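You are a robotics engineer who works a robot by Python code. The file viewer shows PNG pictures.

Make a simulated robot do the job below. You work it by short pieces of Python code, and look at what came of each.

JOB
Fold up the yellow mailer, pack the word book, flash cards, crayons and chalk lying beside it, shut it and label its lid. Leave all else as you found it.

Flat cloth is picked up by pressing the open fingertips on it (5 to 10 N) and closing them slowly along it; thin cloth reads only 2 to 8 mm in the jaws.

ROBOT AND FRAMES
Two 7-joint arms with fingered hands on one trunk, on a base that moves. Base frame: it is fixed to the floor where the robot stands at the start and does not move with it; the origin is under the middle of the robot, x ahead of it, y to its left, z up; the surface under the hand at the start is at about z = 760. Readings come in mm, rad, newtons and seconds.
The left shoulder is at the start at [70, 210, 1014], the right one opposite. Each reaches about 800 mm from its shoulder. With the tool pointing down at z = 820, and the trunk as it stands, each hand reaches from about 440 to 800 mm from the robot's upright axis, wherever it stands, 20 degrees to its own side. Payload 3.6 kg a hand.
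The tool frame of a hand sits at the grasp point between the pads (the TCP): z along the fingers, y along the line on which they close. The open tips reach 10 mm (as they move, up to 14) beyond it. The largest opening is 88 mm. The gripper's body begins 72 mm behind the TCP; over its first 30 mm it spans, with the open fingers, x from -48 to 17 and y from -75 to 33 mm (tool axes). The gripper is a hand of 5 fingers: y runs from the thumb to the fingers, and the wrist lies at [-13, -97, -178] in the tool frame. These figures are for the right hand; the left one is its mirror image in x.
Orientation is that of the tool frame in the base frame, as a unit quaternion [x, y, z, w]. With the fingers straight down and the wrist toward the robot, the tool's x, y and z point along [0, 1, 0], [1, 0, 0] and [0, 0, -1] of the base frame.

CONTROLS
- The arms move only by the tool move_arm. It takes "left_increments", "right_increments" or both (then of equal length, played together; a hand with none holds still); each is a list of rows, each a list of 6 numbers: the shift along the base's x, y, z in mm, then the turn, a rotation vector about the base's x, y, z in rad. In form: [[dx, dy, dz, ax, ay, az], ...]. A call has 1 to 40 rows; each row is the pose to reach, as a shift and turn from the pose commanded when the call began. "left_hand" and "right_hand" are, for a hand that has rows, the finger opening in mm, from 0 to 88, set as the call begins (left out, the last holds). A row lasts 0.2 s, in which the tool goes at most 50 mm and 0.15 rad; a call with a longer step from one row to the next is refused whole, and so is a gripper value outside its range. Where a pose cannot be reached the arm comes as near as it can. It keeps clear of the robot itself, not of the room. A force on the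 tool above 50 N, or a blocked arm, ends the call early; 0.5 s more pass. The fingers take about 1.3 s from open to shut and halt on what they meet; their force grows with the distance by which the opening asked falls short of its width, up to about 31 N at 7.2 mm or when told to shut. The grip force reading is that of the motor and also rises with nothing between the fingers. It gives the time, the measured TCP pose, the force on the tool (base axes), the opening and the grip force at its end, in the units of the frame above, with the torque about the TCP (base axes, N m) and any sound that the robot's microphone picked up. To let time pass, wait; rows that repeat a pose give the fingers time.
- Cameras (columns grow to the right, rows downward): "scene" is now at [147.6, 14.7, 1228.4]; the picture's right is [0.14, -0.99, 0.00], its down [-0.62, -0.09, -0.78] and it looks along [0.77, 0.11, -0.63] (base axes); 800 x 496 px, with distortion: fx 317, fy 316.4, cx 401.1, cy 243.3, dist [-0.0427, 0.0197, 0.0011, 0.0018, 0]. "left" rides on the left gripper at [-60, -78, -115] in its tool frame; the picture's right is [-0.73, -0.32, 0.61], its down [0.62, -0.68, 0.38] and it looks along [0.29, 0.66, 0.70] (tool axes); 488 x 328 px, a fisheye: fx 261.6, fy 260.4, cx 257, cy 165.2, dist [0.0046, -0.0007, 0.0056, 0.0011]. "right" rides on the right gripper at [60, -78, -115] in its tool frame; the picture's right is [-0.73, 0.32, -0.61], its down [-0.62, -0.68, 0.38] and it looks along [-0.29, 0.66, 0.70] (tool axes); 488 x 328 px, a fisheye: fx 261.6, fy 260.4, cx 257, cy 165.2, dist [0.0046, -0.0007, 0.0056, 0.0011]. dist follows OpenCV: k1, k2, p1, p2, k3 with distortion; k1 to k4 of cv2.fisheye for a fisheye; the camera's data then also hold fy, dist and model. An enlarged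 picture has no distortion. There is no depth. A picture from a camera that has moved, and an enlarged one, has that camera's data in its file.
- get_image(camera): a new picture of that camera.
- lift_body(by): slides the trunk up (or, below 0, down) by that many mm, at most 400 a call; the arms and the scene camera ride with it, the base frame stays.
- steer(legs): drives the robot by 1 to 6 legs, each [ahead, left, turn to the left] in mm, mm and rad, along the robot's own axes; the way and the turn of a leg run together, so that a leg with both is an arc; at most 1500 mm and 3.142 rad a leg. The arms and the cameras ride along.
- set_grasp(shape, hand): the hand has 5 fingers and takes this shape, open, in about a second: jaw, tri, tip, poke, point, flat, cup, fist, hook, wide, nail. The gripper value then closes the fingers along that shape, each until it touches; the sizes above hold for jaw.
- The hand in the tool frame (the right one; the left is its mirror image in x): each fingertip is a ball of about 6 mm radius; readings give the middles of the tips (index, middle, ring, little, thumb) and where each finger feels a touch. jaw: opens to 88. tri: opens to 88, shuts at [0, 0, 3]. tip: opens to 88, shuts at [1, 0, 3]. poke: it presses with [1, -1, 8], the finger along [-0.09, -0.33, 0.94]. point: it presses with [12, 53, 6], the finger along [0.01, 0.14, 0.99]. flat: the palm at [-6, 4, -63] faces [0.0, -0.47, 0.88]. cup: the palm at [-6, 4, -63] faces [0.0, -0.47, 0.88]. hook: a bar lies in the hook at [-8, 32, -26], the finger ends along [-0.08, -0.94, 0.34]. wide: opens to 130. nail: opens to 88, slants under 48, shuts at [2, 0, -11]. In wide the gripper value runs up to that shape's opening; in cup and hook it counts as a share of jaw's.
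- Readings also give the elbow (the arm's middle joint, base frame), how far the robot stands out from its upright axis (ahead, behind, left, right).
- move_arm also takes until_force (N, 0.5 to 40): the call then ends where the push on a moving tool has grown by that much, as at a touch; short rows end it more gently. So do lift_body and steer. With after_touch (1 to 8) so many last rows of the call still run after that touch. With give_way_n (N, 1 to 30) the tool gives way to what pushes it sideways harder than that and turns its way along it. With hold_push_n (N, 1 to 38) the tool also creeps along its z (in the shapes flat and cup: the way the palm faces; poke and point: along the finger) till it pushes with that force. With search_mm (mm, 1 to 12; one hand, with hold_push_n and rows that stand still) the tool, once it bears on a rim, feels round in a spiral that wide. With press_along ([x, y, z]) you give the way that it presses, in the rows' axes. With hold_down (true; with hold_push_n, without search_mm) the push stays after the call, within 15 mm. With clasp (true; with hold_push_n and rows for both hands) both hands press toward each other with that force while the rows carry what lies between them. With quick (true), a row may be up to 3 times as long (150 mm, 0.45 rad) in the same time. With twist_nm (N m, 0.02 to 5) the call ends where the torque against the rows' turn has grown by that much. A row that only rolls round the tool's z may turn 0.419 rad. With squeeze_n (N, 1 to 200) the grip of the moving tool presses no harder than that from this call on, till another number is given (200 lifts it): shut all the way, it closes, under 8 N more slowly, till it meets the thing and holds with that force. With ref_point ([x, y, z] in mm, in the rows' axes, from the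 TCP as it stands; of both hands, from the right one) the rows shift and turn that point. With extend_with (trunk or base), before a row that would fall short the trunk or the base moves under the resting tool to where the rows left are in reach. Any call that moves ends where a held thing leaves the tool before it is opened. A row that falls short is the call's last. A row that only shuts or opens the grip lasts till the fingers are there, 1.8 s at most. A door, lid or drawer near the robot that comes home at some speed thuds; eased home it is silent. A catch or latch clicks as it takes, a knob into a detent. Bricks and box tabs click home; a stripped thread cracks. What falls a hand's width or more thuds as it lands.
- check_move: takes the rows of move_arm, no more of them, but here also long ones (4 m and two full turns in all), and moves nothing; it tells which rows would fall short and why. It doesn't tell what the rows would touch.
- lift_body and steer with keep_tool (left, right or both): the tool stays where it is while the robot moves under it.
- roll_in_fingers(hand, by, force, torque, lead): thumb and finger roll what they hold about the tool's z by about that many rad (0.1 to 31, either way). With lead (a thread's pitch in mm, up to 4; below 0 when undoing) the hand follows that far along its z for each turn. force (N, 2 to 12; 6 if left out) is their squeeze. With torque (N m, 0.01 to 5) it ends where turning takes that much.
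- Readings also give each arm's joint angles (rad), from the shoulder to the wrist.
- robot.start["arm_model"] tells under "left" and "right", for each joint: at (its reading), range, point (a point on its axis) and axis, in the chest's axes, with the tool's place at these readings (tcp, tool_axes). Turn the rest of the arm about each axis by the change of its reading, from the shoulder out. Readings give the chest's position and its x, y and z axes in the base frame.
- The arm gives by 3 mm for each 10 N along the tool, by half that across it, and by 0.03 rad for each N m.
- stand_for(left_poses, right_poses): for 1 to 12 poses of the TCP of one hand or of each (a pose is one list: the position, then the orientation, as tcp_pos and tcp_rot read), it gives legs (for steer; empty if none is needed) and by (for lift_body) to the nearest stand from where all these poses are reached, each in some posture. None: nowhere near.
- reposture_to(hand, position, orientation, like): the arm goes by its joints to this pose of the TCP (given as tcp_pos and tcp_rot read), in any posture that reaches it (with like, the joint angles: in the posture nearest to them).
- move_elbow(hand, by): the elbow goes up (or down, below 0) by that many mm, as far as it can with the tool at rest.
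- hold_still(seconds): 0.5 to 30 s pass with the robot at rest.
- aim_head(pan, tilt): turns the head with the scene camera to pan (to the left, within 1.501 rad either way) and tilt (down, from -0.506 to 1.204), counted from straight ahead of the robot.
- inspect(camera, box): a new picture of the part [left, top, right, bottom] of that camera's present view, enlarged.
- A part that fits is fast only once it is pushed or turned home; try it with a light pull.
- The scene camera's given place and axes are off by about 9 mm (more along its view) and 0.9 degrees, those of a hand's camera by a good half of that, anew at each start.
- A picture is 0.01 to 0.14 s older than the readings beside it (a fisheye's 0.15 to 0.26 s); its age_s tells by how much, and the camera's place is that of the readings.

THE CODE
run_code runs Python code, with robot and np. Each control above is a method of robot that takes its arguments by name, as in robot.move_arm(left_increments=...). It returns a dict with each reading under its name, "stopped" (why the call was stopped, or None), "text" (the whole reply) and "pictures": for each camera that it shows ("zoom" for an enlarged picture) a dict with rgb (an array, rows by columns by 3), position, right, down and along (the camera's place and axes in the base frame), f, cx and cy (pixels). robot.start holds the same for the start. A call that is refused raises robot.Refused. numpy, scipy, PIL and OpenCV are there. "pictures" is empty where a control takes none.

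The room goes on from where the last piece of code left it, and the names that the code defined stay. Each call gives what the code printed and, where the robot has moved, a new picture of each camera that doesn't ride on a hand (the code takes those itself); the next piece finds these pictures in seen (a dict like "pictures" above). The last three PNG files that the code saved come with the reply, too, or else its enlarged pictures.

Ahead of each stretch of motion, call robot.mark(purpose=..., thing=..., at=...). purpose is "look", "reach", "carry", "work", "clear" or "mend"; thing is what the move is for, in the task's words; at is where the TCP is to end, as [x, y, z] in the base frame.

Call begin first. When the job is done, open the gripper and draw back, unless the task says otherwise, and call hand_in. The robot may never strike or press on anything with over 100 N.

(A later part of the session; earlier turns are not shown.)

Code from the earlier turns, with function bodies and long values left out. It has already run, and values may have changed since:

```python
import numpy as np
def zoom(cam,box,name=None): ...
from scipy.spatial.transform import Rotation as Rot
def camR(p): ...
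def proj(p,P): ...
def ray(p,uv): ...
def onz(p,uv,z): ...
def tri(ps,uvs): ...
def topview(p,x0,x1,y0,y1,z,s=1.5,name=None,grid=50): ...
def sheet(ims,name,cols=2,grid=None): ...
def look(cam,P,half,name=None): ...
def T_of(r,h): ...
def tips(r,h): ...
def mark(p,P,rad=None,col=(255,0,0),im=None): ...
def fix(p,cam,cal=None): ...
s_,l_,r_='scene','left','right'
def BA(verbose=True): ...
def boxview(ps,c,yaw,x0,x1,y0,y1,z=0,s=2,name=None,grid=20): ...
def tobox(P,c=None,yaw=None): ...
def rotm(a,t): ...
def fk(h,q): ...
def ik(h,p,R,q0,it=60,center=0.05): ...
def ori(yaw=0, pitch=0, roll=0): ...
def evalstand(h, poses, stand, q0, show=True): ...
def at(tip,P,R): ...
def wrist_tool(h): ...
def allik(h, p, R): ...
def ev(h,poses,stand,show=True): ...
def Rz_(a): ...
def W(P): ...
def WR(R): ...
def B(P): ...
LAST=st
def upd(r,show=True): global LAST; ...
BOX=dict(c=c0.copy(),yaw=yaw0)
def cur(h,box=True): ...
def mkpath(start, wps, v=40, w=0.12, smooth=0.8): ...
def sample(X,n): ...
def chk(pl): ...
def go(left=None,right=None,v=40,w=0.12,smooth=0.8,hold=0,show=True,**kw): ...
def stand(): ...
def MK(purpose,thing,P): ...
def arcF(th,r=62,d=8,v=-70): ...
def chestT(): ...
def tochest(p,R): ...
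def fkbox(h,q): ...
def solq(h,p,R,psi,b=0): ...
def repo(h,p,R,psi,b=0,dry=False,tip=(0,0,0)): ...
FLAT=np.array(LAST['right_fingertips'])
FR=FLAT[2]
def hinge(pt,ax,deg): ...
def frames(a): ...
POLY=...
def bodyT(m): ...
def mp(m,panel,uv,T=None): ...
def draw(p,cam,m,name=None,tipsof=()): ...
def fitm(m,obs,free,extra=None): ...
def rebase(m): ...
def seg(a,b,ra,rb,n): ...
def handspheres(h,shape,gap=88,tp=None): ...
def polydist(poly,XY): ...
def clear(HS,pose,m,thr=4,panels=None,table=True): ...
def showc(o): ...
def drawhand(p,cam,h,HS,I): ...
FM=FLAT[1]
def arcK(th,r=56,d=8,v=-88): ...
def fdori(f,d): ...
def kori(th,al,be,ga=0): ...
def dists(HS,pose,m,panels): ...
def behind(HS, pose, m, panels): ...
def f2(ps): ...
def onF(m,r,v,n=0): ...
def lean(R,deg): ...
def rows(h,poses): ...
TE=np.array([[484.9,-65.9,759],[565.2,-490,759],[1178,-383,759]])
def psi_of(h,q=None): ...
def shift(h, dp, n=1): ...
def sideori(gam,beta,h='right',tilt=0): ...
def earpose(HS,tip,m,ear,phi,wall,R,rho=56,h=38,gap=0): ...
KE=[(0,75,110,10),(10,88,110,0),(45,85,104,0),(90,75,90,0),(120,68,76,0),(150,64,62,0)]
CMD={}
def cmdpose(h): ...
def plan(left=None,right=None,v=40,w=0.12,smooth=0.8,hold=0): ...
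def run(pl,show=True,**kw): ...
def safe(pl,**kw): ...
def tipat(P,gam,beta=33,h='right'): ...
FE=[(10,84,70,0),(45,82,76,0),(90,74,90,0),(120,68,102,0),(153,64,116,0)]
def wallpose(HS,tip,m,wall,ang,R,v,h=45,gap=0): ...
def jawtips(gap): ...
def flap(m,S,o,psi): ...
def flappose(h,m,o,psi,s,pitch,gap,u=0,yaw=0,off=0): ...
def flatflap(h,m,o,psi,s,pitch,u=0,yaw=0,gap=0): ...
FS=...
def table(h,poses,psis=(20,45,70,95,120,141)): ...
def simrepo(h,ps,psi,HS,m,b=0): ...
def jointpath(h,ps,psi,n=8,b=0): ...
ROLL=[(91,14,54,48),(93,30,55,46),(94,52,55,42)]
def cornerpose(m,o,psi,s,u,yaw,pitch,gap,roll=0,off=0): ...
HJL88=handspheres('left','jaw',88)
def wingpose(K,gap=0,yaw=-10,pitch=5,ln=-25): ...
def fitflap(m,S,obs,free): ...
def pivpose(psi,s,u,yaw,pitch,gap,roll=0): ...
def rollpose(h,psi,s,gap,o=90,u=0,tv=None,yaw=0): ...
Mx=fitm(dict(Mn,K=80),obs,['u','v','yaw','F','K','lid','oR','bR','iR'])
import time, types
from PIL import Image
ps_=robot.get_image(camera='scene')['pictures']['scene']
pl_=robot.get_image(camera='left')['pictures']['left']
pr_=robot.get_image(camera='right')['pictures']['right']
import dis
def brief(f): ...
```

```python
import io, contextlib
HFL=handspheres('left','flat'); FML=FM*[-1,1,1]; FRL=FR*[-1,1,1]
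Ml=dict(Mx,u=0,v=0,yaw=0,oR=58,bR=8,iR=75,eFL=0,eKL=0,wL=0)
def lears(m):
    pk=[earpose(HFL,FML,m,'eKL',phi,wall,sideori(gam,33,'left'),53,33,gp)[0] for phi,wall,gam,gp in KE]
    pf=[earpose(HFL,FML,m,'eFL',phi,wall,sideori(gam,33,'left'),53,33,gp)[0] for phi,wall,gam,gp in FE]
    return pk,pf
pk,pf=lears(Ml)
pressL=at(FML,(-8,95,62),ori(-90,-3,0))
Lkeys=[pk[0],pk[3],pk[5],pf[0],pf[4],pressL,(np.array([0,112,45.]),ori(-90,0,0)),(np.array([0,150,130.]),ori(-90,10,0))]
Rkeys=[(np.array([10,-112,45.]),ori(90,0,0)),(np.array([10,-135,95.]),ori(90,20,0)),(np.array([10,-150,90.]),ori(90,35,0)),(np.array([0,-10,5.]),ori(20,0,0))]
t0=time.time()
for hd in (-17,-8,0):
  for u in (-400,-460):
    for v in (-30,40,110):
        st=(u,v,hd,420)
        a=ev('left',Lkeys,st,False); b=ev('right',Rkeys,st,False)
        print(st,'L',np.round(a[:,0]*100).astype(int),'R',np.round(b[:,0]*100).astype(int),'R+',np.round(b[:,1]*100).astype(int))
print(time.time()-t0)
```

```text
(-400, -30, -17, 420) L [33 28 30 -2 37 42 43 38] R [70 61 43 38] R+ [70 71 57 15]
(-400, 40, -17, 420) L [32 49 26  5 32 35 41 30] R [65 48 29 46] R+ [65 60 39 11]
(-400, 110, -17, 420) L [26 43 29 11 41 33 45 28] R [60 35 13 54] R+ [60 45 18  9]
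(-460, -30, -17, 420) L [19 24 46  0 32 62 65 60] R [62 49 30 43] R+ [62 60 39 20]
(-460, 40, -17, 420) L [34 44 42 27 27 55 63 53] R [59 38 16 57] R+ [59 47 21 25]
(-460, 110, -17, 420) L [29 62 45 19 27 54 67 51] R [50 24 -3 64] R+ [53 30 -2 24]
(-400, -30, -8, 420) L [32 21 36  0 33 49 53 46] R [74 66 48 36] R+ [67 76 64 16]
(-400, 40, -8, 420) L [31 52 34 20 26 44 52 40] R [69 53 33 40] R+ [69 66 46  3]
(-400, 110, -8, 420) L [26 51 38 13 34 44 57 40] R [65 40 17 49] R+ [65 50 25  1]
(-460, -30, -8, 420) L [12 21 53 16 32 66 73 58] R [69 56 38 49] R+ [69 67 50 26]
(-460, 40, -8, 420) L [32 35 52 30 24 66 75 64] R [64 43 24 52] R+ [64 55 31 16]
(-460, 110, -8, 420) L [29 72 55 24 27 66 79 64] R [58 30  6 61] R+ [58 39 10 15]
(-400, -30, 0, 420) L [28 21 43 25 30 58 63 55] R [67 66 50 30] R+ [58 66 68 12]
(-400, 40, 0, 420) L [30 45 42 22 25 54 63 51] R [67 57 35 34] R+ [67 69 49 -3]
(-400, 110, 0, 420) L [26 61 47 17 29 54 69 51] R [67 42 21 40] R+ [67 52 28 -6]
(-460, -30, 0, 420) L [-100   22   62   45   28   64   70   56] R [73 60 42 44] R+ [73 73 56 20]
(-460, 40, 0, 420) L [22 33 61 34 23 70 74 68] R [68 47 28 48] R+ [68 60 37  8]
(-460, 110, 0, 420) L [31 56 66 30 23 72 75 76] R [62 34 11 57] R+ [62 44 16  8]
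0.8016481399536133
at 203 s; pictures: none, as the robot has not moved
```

```python
for f in (plan,run,rows,safe,rebase,cmdpose): print('##',f.__name__,brief(f)[:1500],'\n')
print(BOX, CMD, cur('right'), cmdpose('right'))
print(LAST['text'][:1500])
```

```text
## plan 'left' left tuple2 'right' right tuple2 tuple2 get_iter h wp swap3 map0 swap2 get_iter for_iter37 unpack_sequence2 =>h, wp; wp to_bool pop_jump_if_true2 jump_backward14 h mkpath + NULL cmdpose + NULL h call1 wp, v w, smooth call5 map_add2 jump_backward39 end_for pop_top =>Xs; =>h; =>wp; max + NULL 1 int + NULL np ceil + NULL|self max + NULL <code object <genexpr> at 0x7fdd2a85be30, file "code57", line 12> make_function Xs values + NULL|self call0 get_iter call0 call1 20 / call1 call1 call2 =>n; map0 =>out; Xs items + NULL|self call0 get_iter for_iter29 unpack_sequence2 =>h, X; sample + NULL X, n call2 =>s, s; s -1 subscr list1 hold * + out, h =>; jump_backward31 end_for pop_top out return_value swap2 pop_top swap3 =>wp; =>h; reraise0 

## run robot move_arm () map0 pl items + NULL|self call0 get_iter h ps swap3 map0 swap2 get_iter for_iter20 unpack_sequence2 =>h, ps; h '_increments' + rows + NULL h, ps call2 map_add2 jump_backward22 end_for pop_top swap3 =>ps; =>h; dict_merge1 kw dict_merge1 call_function_ex1 =>r; pl items + NULL|self call0 get_iter for_iter76 unpack_sequence2 =>h, ps; r 'stopped' subscr pop_jump_if_not_none56 kw get + NULL|self 'hold_push_n' call1 to_bool pop_jump_if_true34 W + NULL ps -1 subscr 0 subscr call1 WR + NULL ps -1 subscr 1 subscr call1 tuple2 jump_forward1 None CMD h =>; jump_backward78 end_for pop_top upd + NULL r, show call2 return_value swap2 pop_top swap3 =>ps; =>h; reraise0 

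## rows cmdpose + NULL h call1 unpack_sequence2 =>p0, R0; Rz_ + NULL BOX 'yaw' subscr call1 =>Rb; poses get_iter p R swap3 list0 swap2 get_iter for_iter108 unpack_sequence2 =>p, R; np r_ Rb, p p0 - @ Rb Rot from_matrix + NULL|self R, R0 T @ call1 as_rotvec + NULL|self call0 @ tuple2 subscr round + NULL|self 4 call1 tolist + NULL|self call0 list_append2 jump_backward110 end_for pop_top swap3 =>R; =>p; return_value swap2 pop_top swap3 =>R; =>p; reraise0 

## safe robot check_move () map0 pl items + NULL|self call0 get_iter h ps swap3 map0 swap2 get_iter for_iter20 unpack_sequence2 =>h, ps; h '_increments' + rows + NULL h, ps call2 map_add2 jump_backward22 end_for pop_top swap3 =>ps; =>h; dict_merge1 call_function_ex1 =>rr; 'every row' rr 'text' subscr contains_op1 pop_jump_if_false16 print + NULL 'NOT RUN:' rr 'text' subscr call2 pop_top return_const0 run + NULL pl tuple1 map0 kw dict_merge1 call_function_ex1 return_value swap2 pop_top swap3 =>ps; =>h; reraise0 

## rebase W + NULL m 'u' subscr m 'v' subscr 0 tuple3 call1 =>c, c; BOX 'c' =>; BOX 'yaw' copy2 copy2 subscr np radians + NULL|self m 'yaw' subscr call1 += swap3 swap2 =>; m update + NULL|self 0 0 0 ('u', 'v', 'yaw') call_kw3 pop_top print + NULL BOX 'stand' np round + NULL|self stand + NULL call0 1 call2 call3 pop_top return_const0 

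## cmdpose cur + NULL h call1 unpack_sequence2 =>p, R; np array + NULL|self LAST get + NULL|self h '_mean force' + LAST h '_force' + subscr call2 call1 =>F; np linalg norm + NULL|self F call1 2.5 compare_op148 pop_jump_if_false123 CMD get + NULL|self h call1 pop_jump_if_none101 B + NULL CMD h subscr 0 subscr call1 Rz_ + NULL BOX 'yaw' subscr call1 T CMD h subscr 1 subscr @ =>Rc_, pc; np linalg norm + NULL|self pc, p - call1 25 compare_op18 pop_jump_if_false3 pc, Rc_ tuple2 return_value p, R tuple2 return_value 

{'c': array([ 656.6, -229.3,  761.8]), 'yaw': np.float64(-0.2770202787488909)} {'left': (array([765.6, -76.6, 990.5]), array([[ 0.5,  0.8, -0.2],
       [ 0.7, -0.5, -0.4],
       [-0.4,  0.1, -0.9]])), 'right': (array([ 574.5, -306.5,  792.8]), array([[-0.9,  0.3,  0. ],
       [ 0.3,  0.9,  0. ],
       [ 0. ,  0. , -1. ]]))} (array([-58.8, -98.8,  36.1]), array([[-1. ,  0.1,  0. ],
       [ 0.1,  1. ,  0. ],
       [-0. ,  0. , -1. ]])) (array([-57.9, -96.7,  31. ]), array([[-1. ,  0.1,  0. ],
       [ 0.1,  1. ,  0. ],
       [ 0. ,  0. , -1. ]]))
clock: 197.8
left_tcp_pos: [766.0, -76.4, 988.8]
left_tcp_rot: [0.859, 0.462, -0.169, 0.144]
left_force: [-0.4, -1.2, 0.1]
left_ft_torque: [-0.02, 0.01, -0.01]
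left_finger_gap: 79.5
left_grip_force: 0.0
left_shape: jaw
left_fingertips: [[-5.7, 49.4, 1.0], [8.4, 50.5, 2.8], [22.0, 49.4, 0.9], [36.3, 48.3, -15.8], [0.5, -50.6, 1.1]]
left_joint angles: [1.328, 0.841, -1.326, 1.333, 1.983, -0.949, -0.229]
left_elbow: [434.8, 137.9, 1134.8]
right_tcp_pos: [573.0, -308.3, 797.9]
right_tcp_rot: [0.172, 0.985, 0.013, 0.004]
right_force: [-1.2, -1.0, 10.4]
right_ft_torque: [0.14, -0.1, -0.01]
right_finger_gap: 44.5
right_grip_force: 4.7
right_shape: jaw
right_fingertips: [[4.9, 27.7, 3.5], [-10.0, 29.5, 2.8], [-23.1, 29.0, 0.7], [-36.0, 26.2, -10.2], [0.4, -27.7, 2.9]]
right_touch: [[5.8, 25.3, 5.9], [-12.0, 28.6, 8.8], [-22.8, 24.9, 2.6], -, [1.4, -22.6, 2.8]]
right_joint angles: [0.728, 0.75, -1.314, 2.033, 0.82, -0.853, 0.098]
right_elbow: [450.3, -684.8, 1002.4]
left joints allow a turn about the tool's z of: [0.698, -2.094]
right joints allow a turn about the tool's z of: [0.873, -3.491]
trunk travel left (down, up): [-718.0, 222.0]
robot x, y, heading: [180.1, -302.2, 0.078]
stands out: [671.0, 267.0, 490.0, 467.0]
chest position: [183.6, -303.9, 1182.5]
chest axes: [[0.9967, 0.0809, -0.0017], [-0.0809, 0.9967, -0.0004], [0.0017, 0.0005, 1.0]]
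head pan, tilt: [0.002, 1.0]
at 203 s; pictures: none, as the robot has not moved
```

```python
Pc=np.array([-76.5,-118.5,0]); ANG=37.5; SHF=Rz_(BOX['yaw']).T@np.array([-4,-15,0.])
def turned(ps,t):
    Rz=Rz_(np.radians(ANG*t)); return (Pc+Rz@(ps[0]-Pc)+SHF*t, Rz@ps[1])
pR0=(np.array([-58.8,-98.8,34.6]),cur('right')[1])
sm=lambda x:x*x*(3-2*x)
NR=13; ND=3
ts=[0]*ND+[sm((i+1)/NR) for i in range(NR)]
plR=[turned(pR0,t) for t in ts]
Lpre=(pk[0][0]+[10,75,45],pk[0][1])
Lend=turned(Lpre,1)
print(Lpre[0],Lend[0],W(Lend[0]))
Rmid=Rot.from_matrix([cur('left')[1],Lend[1]]).mean(weights=[0.7,0.3]).as_matrix()
plL_=plan(left=[(np.array([40,300,225.]),Rmid),Lend],v=36,w=0.12)['left']
print(len(plL_),len(plR))
n=max(len(plL_),len(plR))
plL_=plL_+[plL_[-1]]*(n-len(plL_)); plR=plR+[plR[-1]]*(n-len(plR)); ts=ts+[1]*(n-len(ts))
for i in range(n):
    c_=turned((np.zeros(3),np.eye(3)),ts[i])[0]
    mm=dict(Mx,u=c_[0],v=c_[1],yaw=ANG*ts[i])
    print(i,np.round(plL_[i][0]),showc(clear(HJL88,plL_[i],mm,30)))
plT={'left':plL_,'right':plR}
print(chk(plT))
```

```text
[193.6 286.   99.8] [-108.2  351.3   99.8] [648.6 138.2 861.6]
24 16
0 [ 63. 181. 227.] middle_tip/wL:23.7 ring_tip/wL:26.1 index_tip/wL:26.1
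1 [ 59. 203. 227.] 
2 [ 52. 236. 226.] 
3 [ 46. 270. 225.] 
4 [ 39. 295. 223.] 
5 [ 31. 303. 217.] 
6 [ 23. 306. 210.] 
7 [ 14. 309. 203.] 
8 [  6. 312. 196.] 
9 [ -2. 315. 189.] 
10 [-11. 318. 182.] 
11 [-19. 320. 175.] 
12 [-27. 323. 168.] 
13 [-36. 326. 161.] 
14 [-44. 329. 154.] 
15 [-52. 332. 147.] 
16 [-60. 335. 140.] 
17 [-69. 338. 133.] 
18 [-77. 341. 126.] 
19 [-85. 343. 119.] 
20 [-94. 346. 112.] 
21 [-102.  349.  105.] 
22 [-107.  351.  101.] 
23 [-108.  351.  100.] 
24 rows: left hand would fall short: row 22, 23, 24 (row 22: joint 6, 7 at its end (1 is at the shoulder); short by 13.0 mm and 0.122 rad; another posture of the arm reaches the last pose; with extend_with the robot looks for a place from which the rows are in reach)
left fingertips at the last pose, as now bent (base frame): [[628.0, 102.0, 834.0], [629.0, 93.0, 845.0], [627.0, 86.0, 857.0], [613.0, 87.0, 873.0], [672.0, 174.0, 885.0]]
right fingertips at the last pose, as now bent (base frame): [[542.0, -288.0, 794.0], [555.0, -282.0, 795.0], [568.0, -279.0, 798.0], [581.0, -278.0, 807.0], [563.0, -340.0, 793.0]]
{'stopped': None, 'text': 'left hand would fall short: row 22, 23, 24 (row 22: joint 6, 7 at its end (1 is at the shoulder); short by 13.0 mm and 0.122 rad; another posture of the arm reaches the last pose; with extend_with the robot looks for a place from which the rows are in reach)\nleft fingertips at the last pose, as now bent (base frame): [[628.0, 102.0, 834.0], [629.0, 93.0, 845.0], [627.0, 86.0, 857.0], [613.0, 87.0, 873.0], [672.0, 174.0, 885.0]]\nright fingertips at the last pose, as now bent (base frame): [[542.0, -288.0, 794.0], [555.0, -282.0, 795.0], [568.0, -279.0, 798.0], [581.0, -278.0, 807.0], [563.0, -340.0, 793.0]]', 'left hand would fall short': 'row 22, 23, 24 (row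 22: joint 6, 7 at its end (1 is at the shoulder); short by 13.0 mm and 0.122 rad; another posture of the arm reaches the last pose; with extend_with the robot looks for a place from which the rows are in reach)', 'left fingertips at the last pose, as now bent (base frame)': [[628.0, 102.0, 834.0], [629.0, 93.0, 845.0], [627.0, 86.0, 857.0], [613.0, 87.0, 873.0], [672.0, 174.0, 885.0]], 'right fingertips at the last pose, as now bent (base frame)': [[542.0, -288.0, 794.0], [555.0, -282.0, 795.0], [568.0, -279.0, 798.0], [581.0, -278.0, 807.0], [563.0, -340.0, 793.0]], 'pictures': {}}
at 205 s; pictures: scene
```

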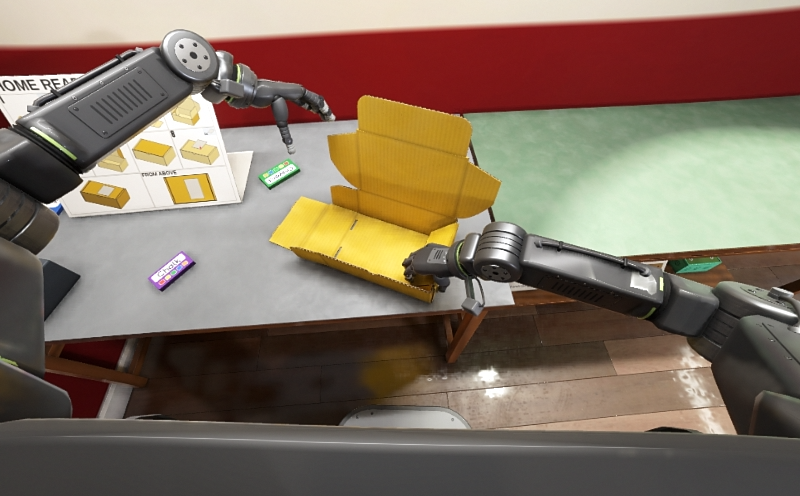

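```python
BOX0=dict(c=BOX['c'].copy(),yaw=BOX['yaw'])
BOXN=dict(c=W(turned((np.zeros(3),np.eye(3)),1)[0]),yaw=BOX['yaw']+np.radians(ANG))
BOX.update(BOXN); print(BOX,np.round(stand(),1),'psi L',psi_of('left'),'psi R',psi_of('right'))
for be in (33,45,55):
  print('beta',be)
  KE2=[(0,78,88,10),(10,88,92,0),(45,85,92,0),(90,78,85,0),(120,70,74,0),(150,64,62,0)]
  FE2=[(0,78,72,10),(10,86,72,0),(45,82,76,0),(90,76,88,0),(120,70,98,0),(153,64,108,0)]
  for ear,SC in (('eKL',KE2),('eFL',FE2)):
    out=[earpose(HFL,FML,Ml,ear,phi,wall,sideori(gam,be,'left'),53,33,gp) for phi,wall,gam,gp in SC]
    table('left',[o[0] for o in out])
    for o in out: print('     ',showc({k:v for k,v in clear(HFL,o[0],o[1],3).items() if k[1]!=ear}))
BOX.update(BOX0)
```

```text
0.8  1.2 -1.6  2.3 -0.1 -0.9 -0.5] m0.20 | [3.1 0.9 2.7] m-0.19 elb [163. 487. -94.]
    120 [ 1.6  1.  -2.5  2.3 -0.2 -1.  -0. ] m0.08 | [2.9 1.  3.1] m-0.12 elb [240. 464. -20.]
    141 [-1.3  2.4  0.3  2.3 -0.3 -1.1  0.4] m-0.16 | [ 2.9  1.1 -2.8] m-0.16 elb [299. 410.  32.]
      
      
      
      
      
      
[-71. 240.  70.]
    20 [-0.6 -0.5  0.8  2.5  1.  -1.4  3.1] m-0.08 | [-2.2  1.4 -0.1] m-0.08 elb [ -83.   85. -238.]
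    45 [-0.9 -0.2  0.5  2.5  1.  -1.1 -3. ] m0.02 | [-2.1  1.1  0.2] m0.02 elb [-153.  171. -211.]
    70 [-1.1  0.2  0.4  2.5  1.  -0.7 -2.7] m0.02 | [-2.2  0.7  0.4] m0.02 elb [-181.  274. -170.]
    95 [-1.2  0.6  0.3  2.5  0.5 -0.4 -2.1] m-0.06 | [-2.6  0.4  1.1] m-0.06 elb [-156.  386. -116.]
    120 [-1.3  1.   0.2  2.5 -0.4 -0.4 -1. ] m-0.17 | [2.8 0.4 2.2] m-0.17 elb [-89. 465. -69.]
    141 [-1.5  1.3  0.2  2.5 -0.9 -0.6 -0.3] m-0.32 | [2.3 0.6 2.8] m-0.32 elb [ -5. 507. -36.]
[-46. 242.  75.]
    20 [-0.6 -0.3  0.7  2.5  0.9 -1.3 -3.1] m-0.05 | [-2.2  1.3  0.1] m0.04 elb [ -91.  126. -250.]
    45 [-0.9 -0.   0.5  2.5  1.  -1.  -2.8] m0.04 | [-2.2  1.   0.3] m0.04 elb [-148.  220. -220.]
    70 [-1.   0.3  0.4  2.5  0.9 -0.7 -2.5] m0.04 | [-2.3  0.7  0.7] m0.04 elb [-161.  322. -173.]
    95 [-1.2  0.8  0.3  2.5  0.4 -0.4 -1.8] m-0.02 | [-2.8  0.4  1.4] m-0.02 elb [-122.  426. -110.]
    120 [-1.3  1.1  0.2  2.5 -0.5 -0.4 -0.7] m-0.18 | [2.7 0.4 2.4] m-0.18 elb [-45. 490. -57.]
    141 [ 1.3  1.7 -2.6  2.5 -0.8 -0.6 -0.2] m-0.02 | [2.3 0.6 3. ] m-0.02 elb [ 43. 516. -19.]
[-15. 233.  79.]
    20 [-0.6 -0.2  0.6  2.4  0.9 -1.3 -2.9] m0.07 | [-2.2  1.3  0.2] m0.08 elb [ -81.  177. -267.]
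    45 [-0.8  0.2  0.4  2.4  1.  -1.  -2.7] m0.08 | [-2.2  1.   0.5] m0.08 elb [-124.  275. -232.]
    70 [-0.9  0.5  0.3  2.4  0.9 -0.7 -2.4] m0.08 | [-2.3  0.7  0.8] m0.08 elb [-124.  373. -177.]
    95 [-1.1  0.9  0.3  2.4  0.4 -0.4 -1.7] m0.05 | [-2.7  0.4  1.5] m0.05 elb [ -74.  462. -104.]
    120 [-1.3  1.3  0.3  2.4 -0.4 -0.4 -0.6] m-0.20 | [2.7 0.4 2.5] m-0.20 elb [  7. 508. -42.]
    141 [-0.5  1.7 -0.7  2.4 -0.8 -0.6 -0. ] m0.08 | [2.3 0.6 3.1] m-0.09 elb [ 95. 516.   1.]
[ 21. 190.  87.]
    20 [-0.5  0.1  0.5  2.4  1.  -1.4 -2.9] m0.03 | [-2.2  1.4  0.3] m0.03 elb [ -47.  240. -284.]
    45 [-0.6  0.4  0.3  2.4  1.  -1.1 -2.6] m0.16 | [-2.1  1.1  0.5] m0.16 elb [ -69.  340. -243.]
    70 [-0.7  0.8  0.2  2.4  1.  -0.7 -2.4] m0.16 | [-2.2  0.7  0.8] m0.16 elb [ -54.  428. -179.]
    95 [-0.8  1.2  0.1  2.4  0.6 -0.4 -1.8] m0.16 | [-2.5  0.4  1.4] m0.16 elb [  7. 496. -95.]
    120 [ 1.8  1.6 -2.7  2.4 -0.4 -0.3 -0.6] m-0.13 | [2.8 0.3 2.6] m-0.13 elb [ 87. 516. -23.]
    141 [-1.   1.9 -0.1  2.4 -0.9 -0.5  0.1] m0.13 | [ 2.3  0.5 -3. ] m-0.01 elb [168. 499.  27.]
[ 24. 148.  91.]
    20 [-0.4  0.1  0.3  2.3  1.  -1.4 -2.9] m-0.01 | [-2.2  1.4  0.3] m-0.01 elb [ -25.  265. -288.]
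    45 [-0.5  0.5  0.2  2.3  1.1 -1.1 -2.6] m0.19 | [-2.1  1.1  0.5] m0.19 elb [ -35.  365. -245.]
    70 [-0.6  0.9  0.   2.3  1.1 -0.7 -2.4] m0.19 | [-2.1  0.7  0.7] m0.19 elb [  -9.  448. -179.]
    95 [-0.4  1.3 -0.3  2.3  0.8 -0.4 -1.9] m0.19 | [-2.3  0.4  1.2] m0.19 elb [ 56. 503. -91.]
    120 [ 1.7  1.4 -2.6  2.3 -0.3 -0.3 -0.6] m-0.03 | [2.8 0.3 2.5] m-0.03 elb [135. 510. -16.]
    141 [-1.1  2.   0.1  2.3 -0.9 -0.5  0.2] m0.03 | [ 2.2  0.5 -2.9] m0.03 elb [209. 481.  36.]
[  8. 110.  86.]
    20 [-0.4  0.2  0.2  2.3  1.  -1.4 -2.9] m-0.03 | [-2.1  1.4  0.2] m-0.03 elb [ -16.  275. -289.]
    45 [-0.4  0.6  0.1  2.3  1.1 -1.1 -2.7] m0.21 | [-2.   1.1  0.4] m0.21 elb [ -14.  375. -246.]
    70 [-0.4  0.9 -0.2  2.3  1.1 -0.8 -2.5] m0.21 | [-2.   0.8  0.6] m0.21 elb [  21.  454. -181.]
    95 [ 0.   1.3 -0.8  2.3  0.9 -0.4 -2.1] m0.21 | [-2.2  0.4  1.1] m0.21 elb [ 92. 502. -94.]
    120 [ 1.6  1.3 -2.5  2.3 -0.3 -0.2 -0.7] m0.06 | [2.9 0.2 2.5] m0.00 elb [171. 499. -20.]
    141 [-1.2  2.2  0.2  2.3 -1.  -0.4  0.2] m-0.08 | [ 2.1  0.4 -2.9] m-0.08 elb [242. 462.  32.]
      
      
      
      
      
      
beta 55
[165. 220.  78.]
    20 [-0.   0.3  0.3  1.9  0.8 -1.4 -2.8] m-0.00 | [-2.3  1.4  0.3] m-0.00 elb [  87.  315. -288.]
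    45 [-0.1  0.6  0.1  1.9  1.  -1.1 -2.6] m0.28 | [-2.2  1.1  0.6] m0.28 elb [  70.  397. -243.]
    70 [-0.1  1.  -0.1  1.9  1.1 -0.8 -2.4] m0.58 | [-2.   0.8  0.8] m0.58 elb [  79.  463. -175.]
    95 [ 0.3  1.3 -0.8  1.9  1.1 -0.5 -2.1] m0.59 | [-2.   0.5  1.1] m0.59 elb [119. 501. -83.]
    120 [ 1.7  1.3 -2.5  1.9  0.7 -0.2 -1.4] m0.11 | [-2.4  0.2  1.7] m0.11 elb [173. 499.  -5.]
    141 [-1.1  2.1  0.2  1.9 -0.9 -0.2  0.4] m0.05 | [ 2.3  0.2 -2.8] m0.05 elb [228. 468.  49.]
[138. 217.  84.]
    20 [-0.1  0.3  0.4  2.   0.9 -1.5 -2.8] m-0.07 | [-2.3  1.5  0.3] m-0.07 elb [  69.  310. -291.]
    45 [-0.2  0.6  0.2  2.   1.  -1.2 -2.6] m0.23 | [-2.1  1.2  0.5] m0.23 elb [  50.  395. -245.]
    70 [-0.2  1.  -0.   2.   1.1 -0.9 -2.4] m0.50 | [-2.   0.9  0.7] m0.50 elb [  58.  463. -174.]
    95 [ 0.1  1.4 -0.6  2.   1.2 -0.5 -2.2] m0.50 | [-2.   0.5  1. ] m0.50 elb [ 98. 505. -80.]
    120 [ 1.9  1.3 -2.6  2.   0.8 -0.2 -1.6] m-0.02 | [-2.3  0.2  1.6] m-0.02 elb [155. 505.   0.]
    141 [-1.   2.1  0.1  2.  -0.9 -0.2  0.4] m0.14 | [ 2.2  0.2 -2.8] m0.14 elb [213. 475.  56.]
[111. 212.  87.]
    20 [-0.2  0.3  0.4  2.1  0.9 -1.5 -2.8] m-0.08 | [-2.3  1.5  0.3] m-0.08 elb [  47.  300. -293.]
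    45 [-0.3  0.6  0.2  2.1  1.  -1.2 -2.6] m0.22 | [-2.1  1.2  0.5] m0.22 elb [  27.  389. -247.]
    70 [-0.3  1.   0.   2.1  1.1 -0.9 -2.4] m0.40 | [-2.1  0.9  0.8] m0.40 elb [  37.  461. -175.]
    95 [-0.2  1.4 -0.4  2.1  1.1 -0.5 -2.1] m0.40 | [-2.1  0.5  1.1] m0.40 elb [ 81. 507. -79.]
    120 [-1.2  1.8  0.4  2.1  0.5 -0.2 -1.3] m-0.03 | [-2.6  0.2  1.8] m-0.03 elb [143. 508.   2.]
    141 [-1.   2.1  0.   2.1 -0.7 -0.3  0.2] m0.18 | [ 2.4  0.3 -3. ] m0.01 elb [205. 479.  59.]
[ 83. 188.  95.]
    20 [-0.3  0.2  0.3  2.3  0.7 -1.4 -2.6] m-0.01 | [-2.4  1.4  0.5] m-0.01 elb [  18.  288. -293.]
    45 [-0.3  0.6  0.1  2.3  0.8 -1.2 -2.3] m0.23 | [-2.4  1.2  0.8] m0.23 elb [  10.  385. -246.]
    70 [-0.4  1.  -0.1  2.3  0.8 -0.9 -2. ] m0.23 | [-2.4  0.9  1.1] m0.23 elb [  33.  461. -173.]
    95 [-0.   1.4 -0.6  2.3  0.6 -0.6 -1.5] m0.23 | [-2.6  0.6  1.7] m0.23 elb [ 90. 507. -77.]
    120 [-1.2  1.8  0.4  2.3  0.1 -0.5 -0.8] m-0.07 | [-3.   0.5  2.4] m-0.18 elb [160. 503.   5.]
    141 [-1.   2.1  0.1  2.3 -0.4 -0.5 -0. ] m0.14 | [2.7 0.5 3.1] m-0.09 elb [225. 467.  63.]
[ 78. 164. 101.]
    20 [-0.3  0.3  0.1  2.4  0.4 -1.4 -2.3] m0.06 | [-2.7  1.4  0.9] m0.06 elb [  17.  294. -291.]
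    45 [-0.3  0.6 -0.1  2.4  0.5 -1.2 -1.9] m0.16 | [-2.7  1.2  1.2] m0.16 elb [  30.  393. -244.]
    70 [-0.1  1.  -0.4  2.4  0.4 -1.  -1.5] m0.16 | [-2.7  1.   1.6] m0.15 elb [  70.  465. -171.]
    95 [ 0.7  1.3 -1.4  2.4  0.3 -0.8 -1. ] m0.16 | [-2.9  0.8  2.2] m-0.01 elb [139. 499. -75.]
    120 [ 1.8  1.1 -2.6  2.4  0.  -0.8 -0.4] m-0.03 | [-3.1  0.8  2.7] m-0.24 elb [210. 482.   8.]
    141 [-1.1  2.3  0.2  2.4 -0.2 -0.8  0.1] m0.03 | [ 3.   0.8 -3.1] m-0.10 elb [269. 433.  65.]
[ 86. 144.  96.]
    20 [-0.2  0.3 -0.1  2.3  0.2 -1.3 -1.9] m0.07 | [-3.   1.3  1.3] m-0.12 elb [  42.  302. -292.]
    45 [-0.1  0.7 -0.4  2.3  0.2 -1.3 -1.5] m0.14 | [-2.9  1.3  1.7] m-0.07 elb [  75.  395. -245.]
    70 [ 0.2  1.  -0.8  2.3  0.2 -1.2 -1.1] m0.19 | [-2.9  1.2  2.1] m-0.06 elb [ 129.  457. -173.]
    95 [ 1.1  1.1 -1.8  2.3  0.2 -1.1 -0.6] m0.19 | [-3.   1.1  2.5] m-0.09 elb [202. 475. -77.]
    120 [ 1.7  0.9 -2.5  2.3  0.1 -1.  -0.2] m0.07 | [-3.  1.  3.] m-0.15 elb [267. 444.   5.]
    141 [-1.2  2.5  0.3  2.3  0.  -1.   0.2] m-0.06 | [-3.1  1.  -2.9] m-0.23 elb [314. 384.  63.]
      
      
      
      
      
      
Traceback (most recent call last):
  File "code101", line 11, in <module>
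    table('left',[o[0] for o in out])
    ~~~~~^^^^^^^^^^^^^^^^^^^^^^^^^^^^
  File "code65", line 4, in table
    Q,Mg,E=allik(h,*tochest(*ps)); print(np.round(ps[0]))
    ^^^^^^
TypeError: cannot unpack non-iterable NoneType object
at 205 s; pictures: none, as the robot has not moved
```

```python
BOX.update(BOX0)
KE2=[(0,78,88,10),(10,88,92,0),(45,85,92,0),(90,78,85,0),(120,70,74,0),(150,64,62,0)]
FE2=[(0,78,72,10),(10,86,72,0),(45,82,76,0),(90,76,88,0),(120,70,98,0),(153,64,108,0)]
def lear(m,ear,SC,be): return [earpose(HFL,FML,m,ear,phi,wall,sideori(gam,be,'left'),53,33,gp) for phi,wall,gam,gp in SC]
for be in (33,45):
    ok_=lear(Ml,'eKL',KE2,be); of_=lear(Ml,'eFL',FE2,be)
    print('beta',be,[showc({k:v for k,v in clear(HFL,o[0],o[1],3).items() if k[1]!='eKL'}) for o in ok_],[showc({k:v for k,v in clear(HFL,o[0],o[1],3).items() if k[1]!='eFL'}) for o in of_])
    Lk=[o[0] for o in ok_][::2]+[ok_[-1][0]]+[o[0] for o in of_][::2]+[of_[-1][0]]+[pressL,(np.array([0,112,45.]),ori(-90,0,0))]
    for st in [(-404,55,-17,420),(-404,55,-17,480),(-470,55,-17,420),(-470,55,-8,420),(-470,55,-8,380),(-500,55,-8,380),(-470,20,-8,420),(-500,20,-10,400)]:
        a=ev('left',Lk,st,False); b=ev('right',Rkeys,st,False)
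        print(st,'L',np.round(a[:,0]*100).astype(int),'R',np.round(b[:,0]*100).astype(int))
```

```text
beta 33 ['', '', '', '', '', ''] ['', '', '', '', '', '']
(-404, 55, -17, 420) L [38 35 31 27  0 22 32 36 35 43] R [66 46 25 49]
(-404, 55, -17, 480) L [55 55 50 47 11 43 51 55 50 59] R [67 45 21 55]
(-470, 55, -17, 420) L [31 29 50 45 25 35 51 27 58 67] R [55 32 10 61]
(-470, 55, -8, 420) L [29 26 59 55 28 40 36 28 70 78] R [62 40 19 56]
(-470, 55, -8, 380) L [25 21 49 45 16 29 41 25 62 72] R [59 39 20 52]
(-500, 55, -8, 380) L [23 19 60 55 22 37 35 21 65 70] R [54 32 14 58]
(-470, 20, -8, 420) L [26 22 60 55 33 45 29 21 70 74] R [64 46 26 53]
(-500, 20, -10, 400) L [19 18 64 57 32 46 19 19 66 73] R [57 37 19 58]
beta 45 ['', '', '', '', '', ''] ['', '', '', '', '', '']
(-404, 55, -17, 420) L [51 49 21 21  1  8 19 21 35 43] R [66 46 25 49]
(-404, 55, -17, 480) L [52 66 38 39 18 27 36 39 50 59] R [67 45 21 55]
(-470, 55, -17, 420) L [31 35 41 41 11 22 38 41 58 67] R [55 32 10 61]
(-470, 55, -8, 420) L [30 36 51 52 15 28 48 51 70 78] R [62 40 19 56]
(-470, 55, -8, 380) L [41 46 43 43  4 18 39 43 62 72] R [59 39 20 52]
(-500, 55, -8, 380) L [32 39 54 54 11 28 50 54 65 70] R [54 32 14 58]
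(-470, 20, -8, 420) L [17 22 52 50 19 32 49 38 70 74] R [64 46 26 53]
(-500, 20, -10, 400) L [16 22 56 54 19 34 54 35 66 73] R [57 37 19 58]
at 205 s; pictures: none, as the robot has not moved
```

```python
Lpre=(np.array([160,275,150.]),sideori(80,50,'left'))
Lend=turned(Lpre,1); print(Lend[0],W(Lend[0]))
Rs=Rot.from_matrix([cur('left')[1],Lend[1]])
print('angle',np.degrees((Rs[1]*Rs[0].inv()).magnitude()))
Rmid=Rs.mean(weights=[0.6,0.4]).as_matrix()
plL_=plan(left=[(np.array([15,290,215.]),Rmid),Lend],v=36,w=0.135)['left']
n=len(plL_); NR=n-3
ts=[0]*3+[sm((i+1)/NR) for i in range(NR)]
plR=[turned(pR0,t) for t in ts]
for i in range(n):
    c_=turned((np.zeros(3),np.eye(3)),ts[i])[0]
    mm=dict(Mx,u=c_[0],v=c_[1],yaw=ANG*ts[i])
    print(i,np.round(plL_[i][0]),showc(clear(HJL88,plL_[i],mm,30)),end=' | ')
plT={'left':plL_,'right':plR}
chk(plT)
X=W(plL_[-1][0]+HJL88[0][:,:3]@plL_[-1][1].T); print('max x of hand',(X[:,0]+HJL88[0][:,3]).max(), X[np.argmax(X[:,0]+HJL88[0][:,3])])
```

```text
[-128.2  322.1  150. ] [621.4 115.6 911.8]
angle 127.29957985792443
0 [ 62. 179. 227.] middle_tip/wL:22.9 ring_tip/wL:25.3 index_tip/wL:25.3 | 1 [ 56. 194. 225.] middle_tip/wL:25.6 index_tip/wL:28.4 ring_tip/wL:30 | 2 [ 48. 214. 223.]  | 3 [ 39. 235. 221.]  | 4 [ 30. 256. 219.]  | 5 [ 21. 276. 216.]  | 6 [ 10. 290. 213.]  | 7 [ -2. 294. 207.]  | 8 [-15. 297. 201.]  | 9 [-28. 300. 195.]  | 10 [-41. 303. 190.]  | 11 [-54. 305. 184.]  | 12 [-67. 308. 178.]  | 13 [-79. 311. 172.]  | 14 [-92. 314. 166.]  | 15 [-105.  317.  160.]  | 16 [-118.  320.  155.]  | 17 [-127.  322.  151.]  | 18 [-128.  322.  150.]  | 19 rows: every row is in reach
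left fingertips at the last pose, as now bent (base frame): [[616.0, 82.0, 875.0], [623.0, 72.0, 883.0], [626.0, 63.0, 893.0], [616.0, 52.0, 909.0], [627.0, 151.0, 945.0]]
right fingertips at the last pose, as now bent (base frame): [[542.0, -288.0, 794.0], [555.0, -282.0, 795.0], [568.0, -279.0, 798.0], [581.0, -278.0, 807.0], [563.0, -340.0, 793.0]]
max x of hand 634.3879910796543 [627.4 152.3 945.3]
at 207 s; pictures: scene
```

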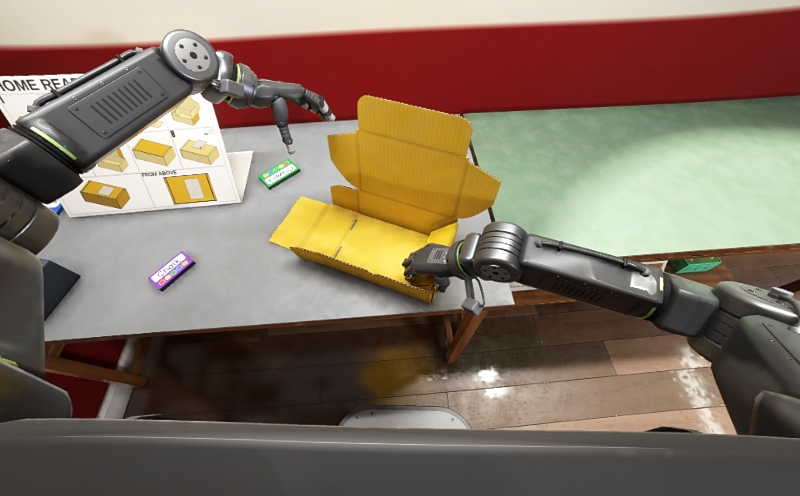

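```python
MK('mend','mailer',plR[-1][0])
r=run(plT)
Zs=look('scene',np.array([570,-130,800.]),190,'a1.png')
pl_=robot.get_image(camera='left')['pictures']['left']; pr_=robot.get_image(camera='right')['pictures']['right']
BOX.update(BOXN)
Mx=dict(Mx,u=0,v=0,yaw=0)
draw(Zs,s_,Mx,'a2.png')
sheet([draw(pl_,l_,Mx),draw(pr_,r_,Mx)],'a3.png')
```

```text
t 211.6 stopped: None base [180.1, -302.2, 0.078] chest z 1183.2
  L box [-127.7  320.3  148.4] ypr [-132.4  -62.    40.4] F [-0.5 -0.   0.3] gap 79.5 grip 0.1 q [0.965, 1.618, -1.452, 2.068, 1.278, -0.323, -1.948]
  R box [ -75.4 -107.9   36.4] ypr [123.5   1.9  -0.3] F [-0.1  0.2  3.5] gap 37.1 grip 12.4 q [0.894, 0.714, -1.424, 1.868, 1.487, -0.913, -0.843]
  > right_touch: [[5.0, 23.9, 5.0], [-7.8, 23.8, 9.1], [-23.3, 18.4, 3.6], -, [0.3, -20.0, 2.1]]
  > left joints allow a turn about the tool's z of: [1.396, -0.175]
  > right joints allow a turn about the tool's z of: [1.571, -2.967]
at 212 s; pictures: scene, a1.png, a2.png, a3.png
```

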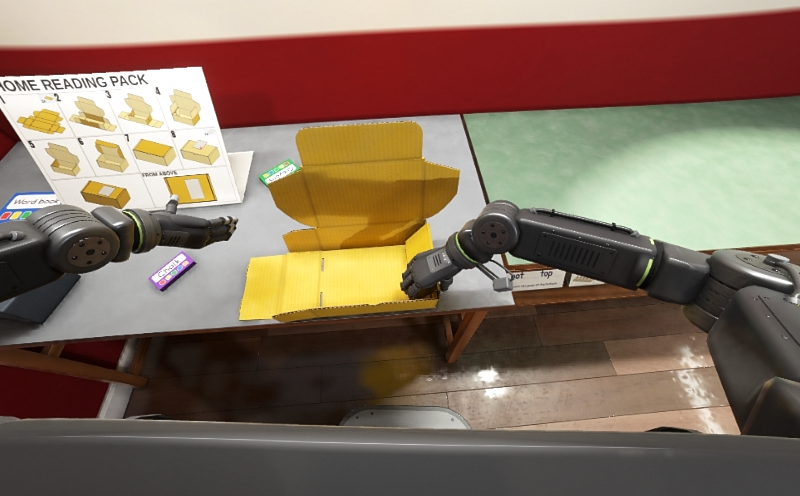

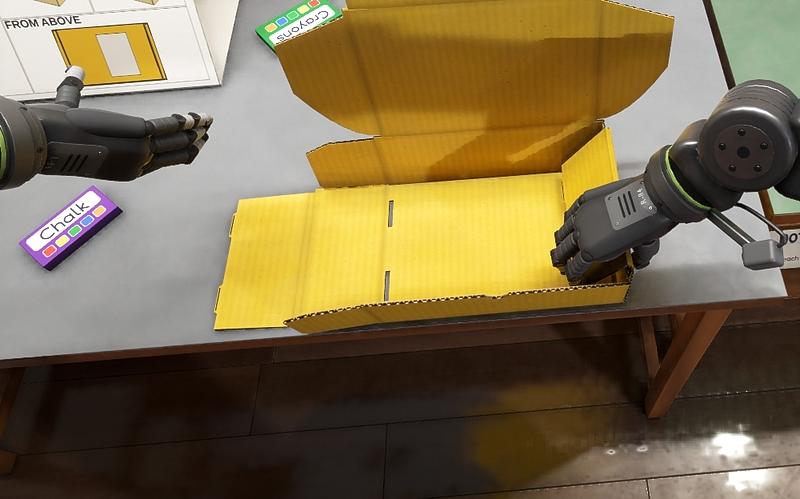

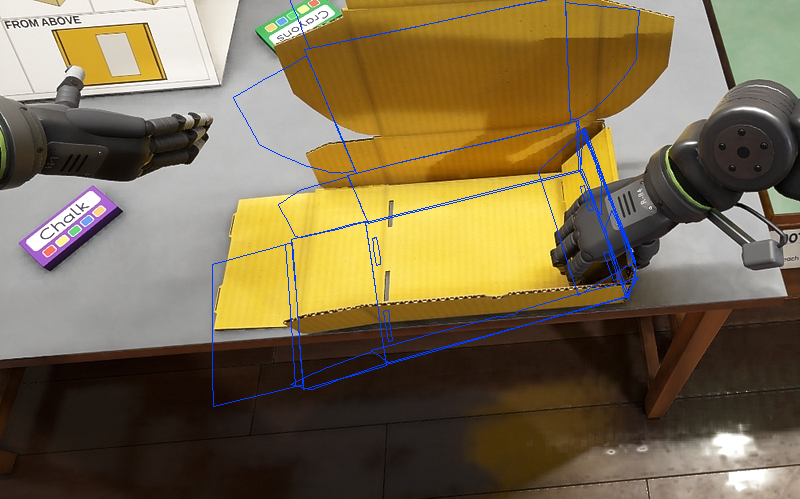

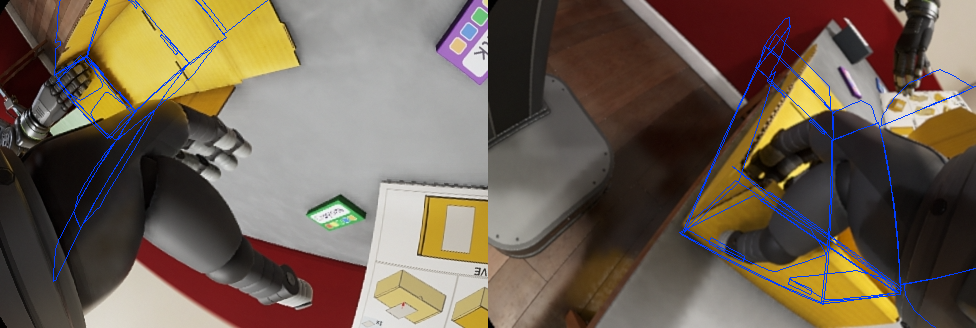

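```python
obs=[(s_,Zs,'iL',(-71,273.2),(215,329)),(s_,Zs,'iL',(71.5,273.2),(239,199)),(s_,Zs,'base',(40.5,111.75),(391,213.5)),(s_,Zs,'base',(-40.5,111.75),(387,286)),
     (s_,Zs,'F',(-151.5,-116,-1.5),(630,285)),(s_,Zs,'F',(-151.5,116,-1.5),(381,302)),(s_,Zs,'K',(151.7,-116,-1.5),(603,121))]
Mx=fitm(Mx,obs,['u','v','yaw','F','K'])
print(Mx)
rebase(Mx)
Zc=look('scene',W((20,-100,40)),75,'a1.png')
draw(Zc,s_,Mx,'a2.png')
Zd=look('left',W((20,-100,40)),70,'a3.png')
print(cur('right'), LAST['right_fingertips'])
print(B(TE[0]),B(TE[1]))
```

```text
{'u': 21.2, 'v': -13.0, 'yaw': -10.2, 'F': 79.7, 'K': 85.3} res mm [  2.6   1.5   2.1   1.8   1.4  -1.3   2.7  -1.7   3.   -4.  -14.3   3.6   2.5  -0.5]
{'F': np.float64(79.7413887862794), 'K': np.float64(85.31104756256), 'eFL': np.float64(-4.595902933849626), 'eFR': 88, 'eKL': np.float64(-0.2595506012817305), 'eKR': 88, 'oL': np.float64(-0.19501557646235718), 'oR': np.float64(89.64657903154979), 'bL': 0, 'bR': np.float64(21.980900684279263), 'iL': 0, 'iR': np.float64(114.68215984635255), 'lid': np.float64(1.944323522011601), 'tuck': 0, 'wL': np.float64(2.5388673995229882), 'wR': 2, 'u': np.float64(21.156575215615018), 'v': np.float64(-13.030021129722611), 'w': 0, 'yaw': np.float64(-10.232855598695869), 'pitch': 0, 'roll': 0, 'psi': 138.0}
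{'c': array([ 598.5, -203.3,  761.8]), 'yaw': np.float64(0.19888116867060424)} stand [-426.5  -15.6   -6.8  421.4]
(array([-64.7, -98.2,  36.4]), array([[-1. , -0.1,  0. ],
       [-0.1,  1. ,  0. ],
       [-0. ,  0. , -1. ]])) [[5.4, 26.8, 2.8], [-9.5, 25.5, 2.9], [-23.0, 22.2, -0.1], [-35.5, 22.9, -9.8], [0.4, -23.5, 1.6]]
[-84.2 157.1  -2.8] [ -89.3 -274.5   -2.8]
at 215 s; pictures: a1.png, a2.png, a3.png
```

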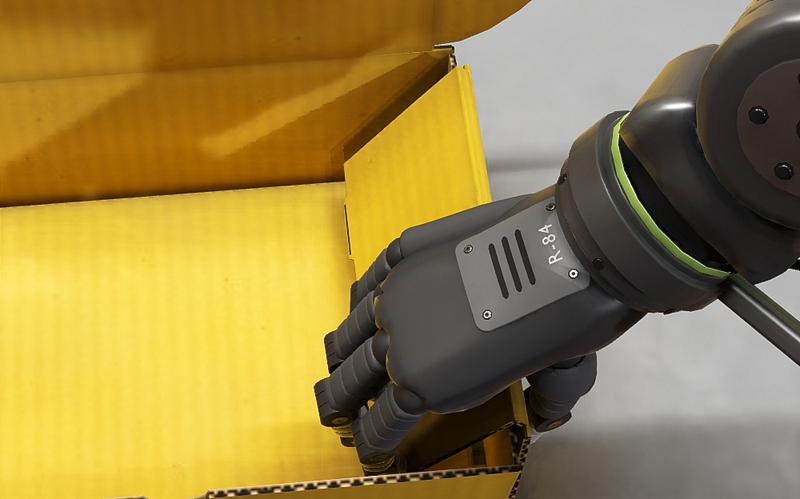

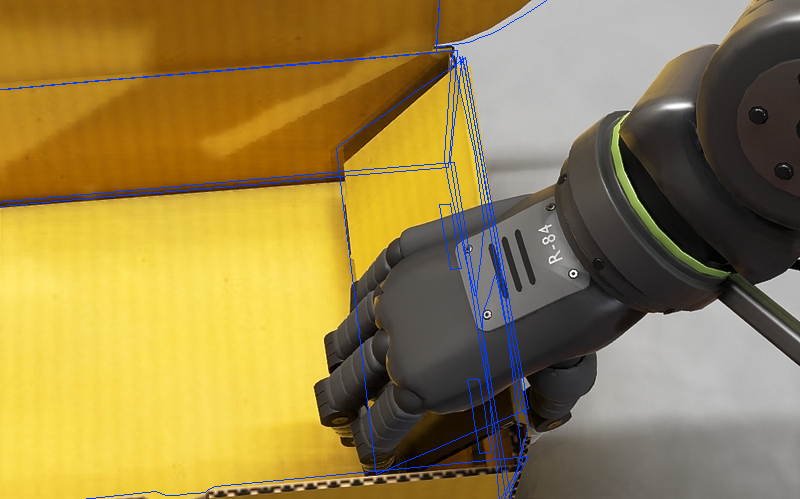

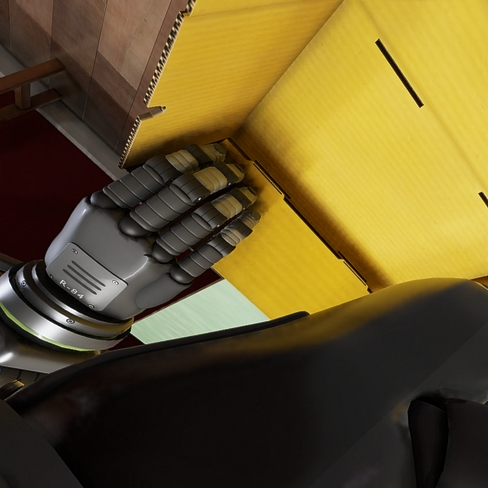

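```python
obs=[(s_,Zs,'iL',(-71,273.2),(215,329)),(s_,Zs,'iL',(71.5,273.2),(239,199)),(s_,Zs,'base',(40.5,111.75),(391,213.5)),(s_,Zs,'base',(-40.5,111.75),(387,286)),
     (s_,Zs,'F',(-151.5,-116,-1.5),(630,285)),(s_,Zs,'K',(151.7,-116,-1.5),(603,121))]
Mx=fitm(Mx,obs,['u','v','yaw','F','K']); rebase(Mx)
ANG=11.0; SHF=np.array([0,0,0.])
pR0=cmdpose('right'); print(pR0[0])
plR=[turned(pR0,sm((i+1)/6)) for i in range(6)]
MK('mend','mailer',plR[-1][0])
BOXN=dict(c=W(turned((np.zeros(3),np.eye(3)),1)[0]),yaw=BOX['yaw']+np.radians(ANG))
r=safe({'right':plR})
BOX.update(BOXN)
Zs=look('scene',np.array([570,-130,800.]),190,'a1.png')
draw(Zs,s_,Mx,'a2.png')
```

```text
{'u': -2.2, 'v': 2.5, 'yaw': -0.8, 'F': 79.6, 'K': 82.4} res mm [-0.7  0.5  0.7  0.7 -0.7 -0.5 -0.4 -0.8 -0.   0.   1.  -0.2]
{'c': array([ 595.8, -201.3,  761.8]), 'yaw': np.float64(0.1857123889606894)} stand [-424.   -23.7   -6.   421.4]
[ -59.9 -101.9   34.6]
t 216.6 stopped: None base [180.1, -302.2, 0.078] chest z 1181.8
  L box [ 83.  304.7 148.9] ypr [-158.9  -62.    40.4] F [-0.1  0.4 -0.3] gap 79.5 grip 0.0 q [0.967, 1.621, -1.449, 2.073, 1.281, -0.328, -1.948]
  R box [-63.6 -99.   35.8] ypr [108.1   2.   -0.1] F [1.  0.2 3.8] gap 36.5 grip 12.2 q [0.939, 0.667, -1.449, 1.805, 1.611, -1.009, -1.058]
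  > right_touch: [[6.0, 23.0, 5.4], [-7.0, 22.8, 7.9], [-22.9, 17.5, 2.0], -, [0.5, -19.1, 1.8]]
  > right joints allow a turn about the tool's z of: [1.745, -2.793]
at 217 s; pictures: scene, a1.png, a2.png
```

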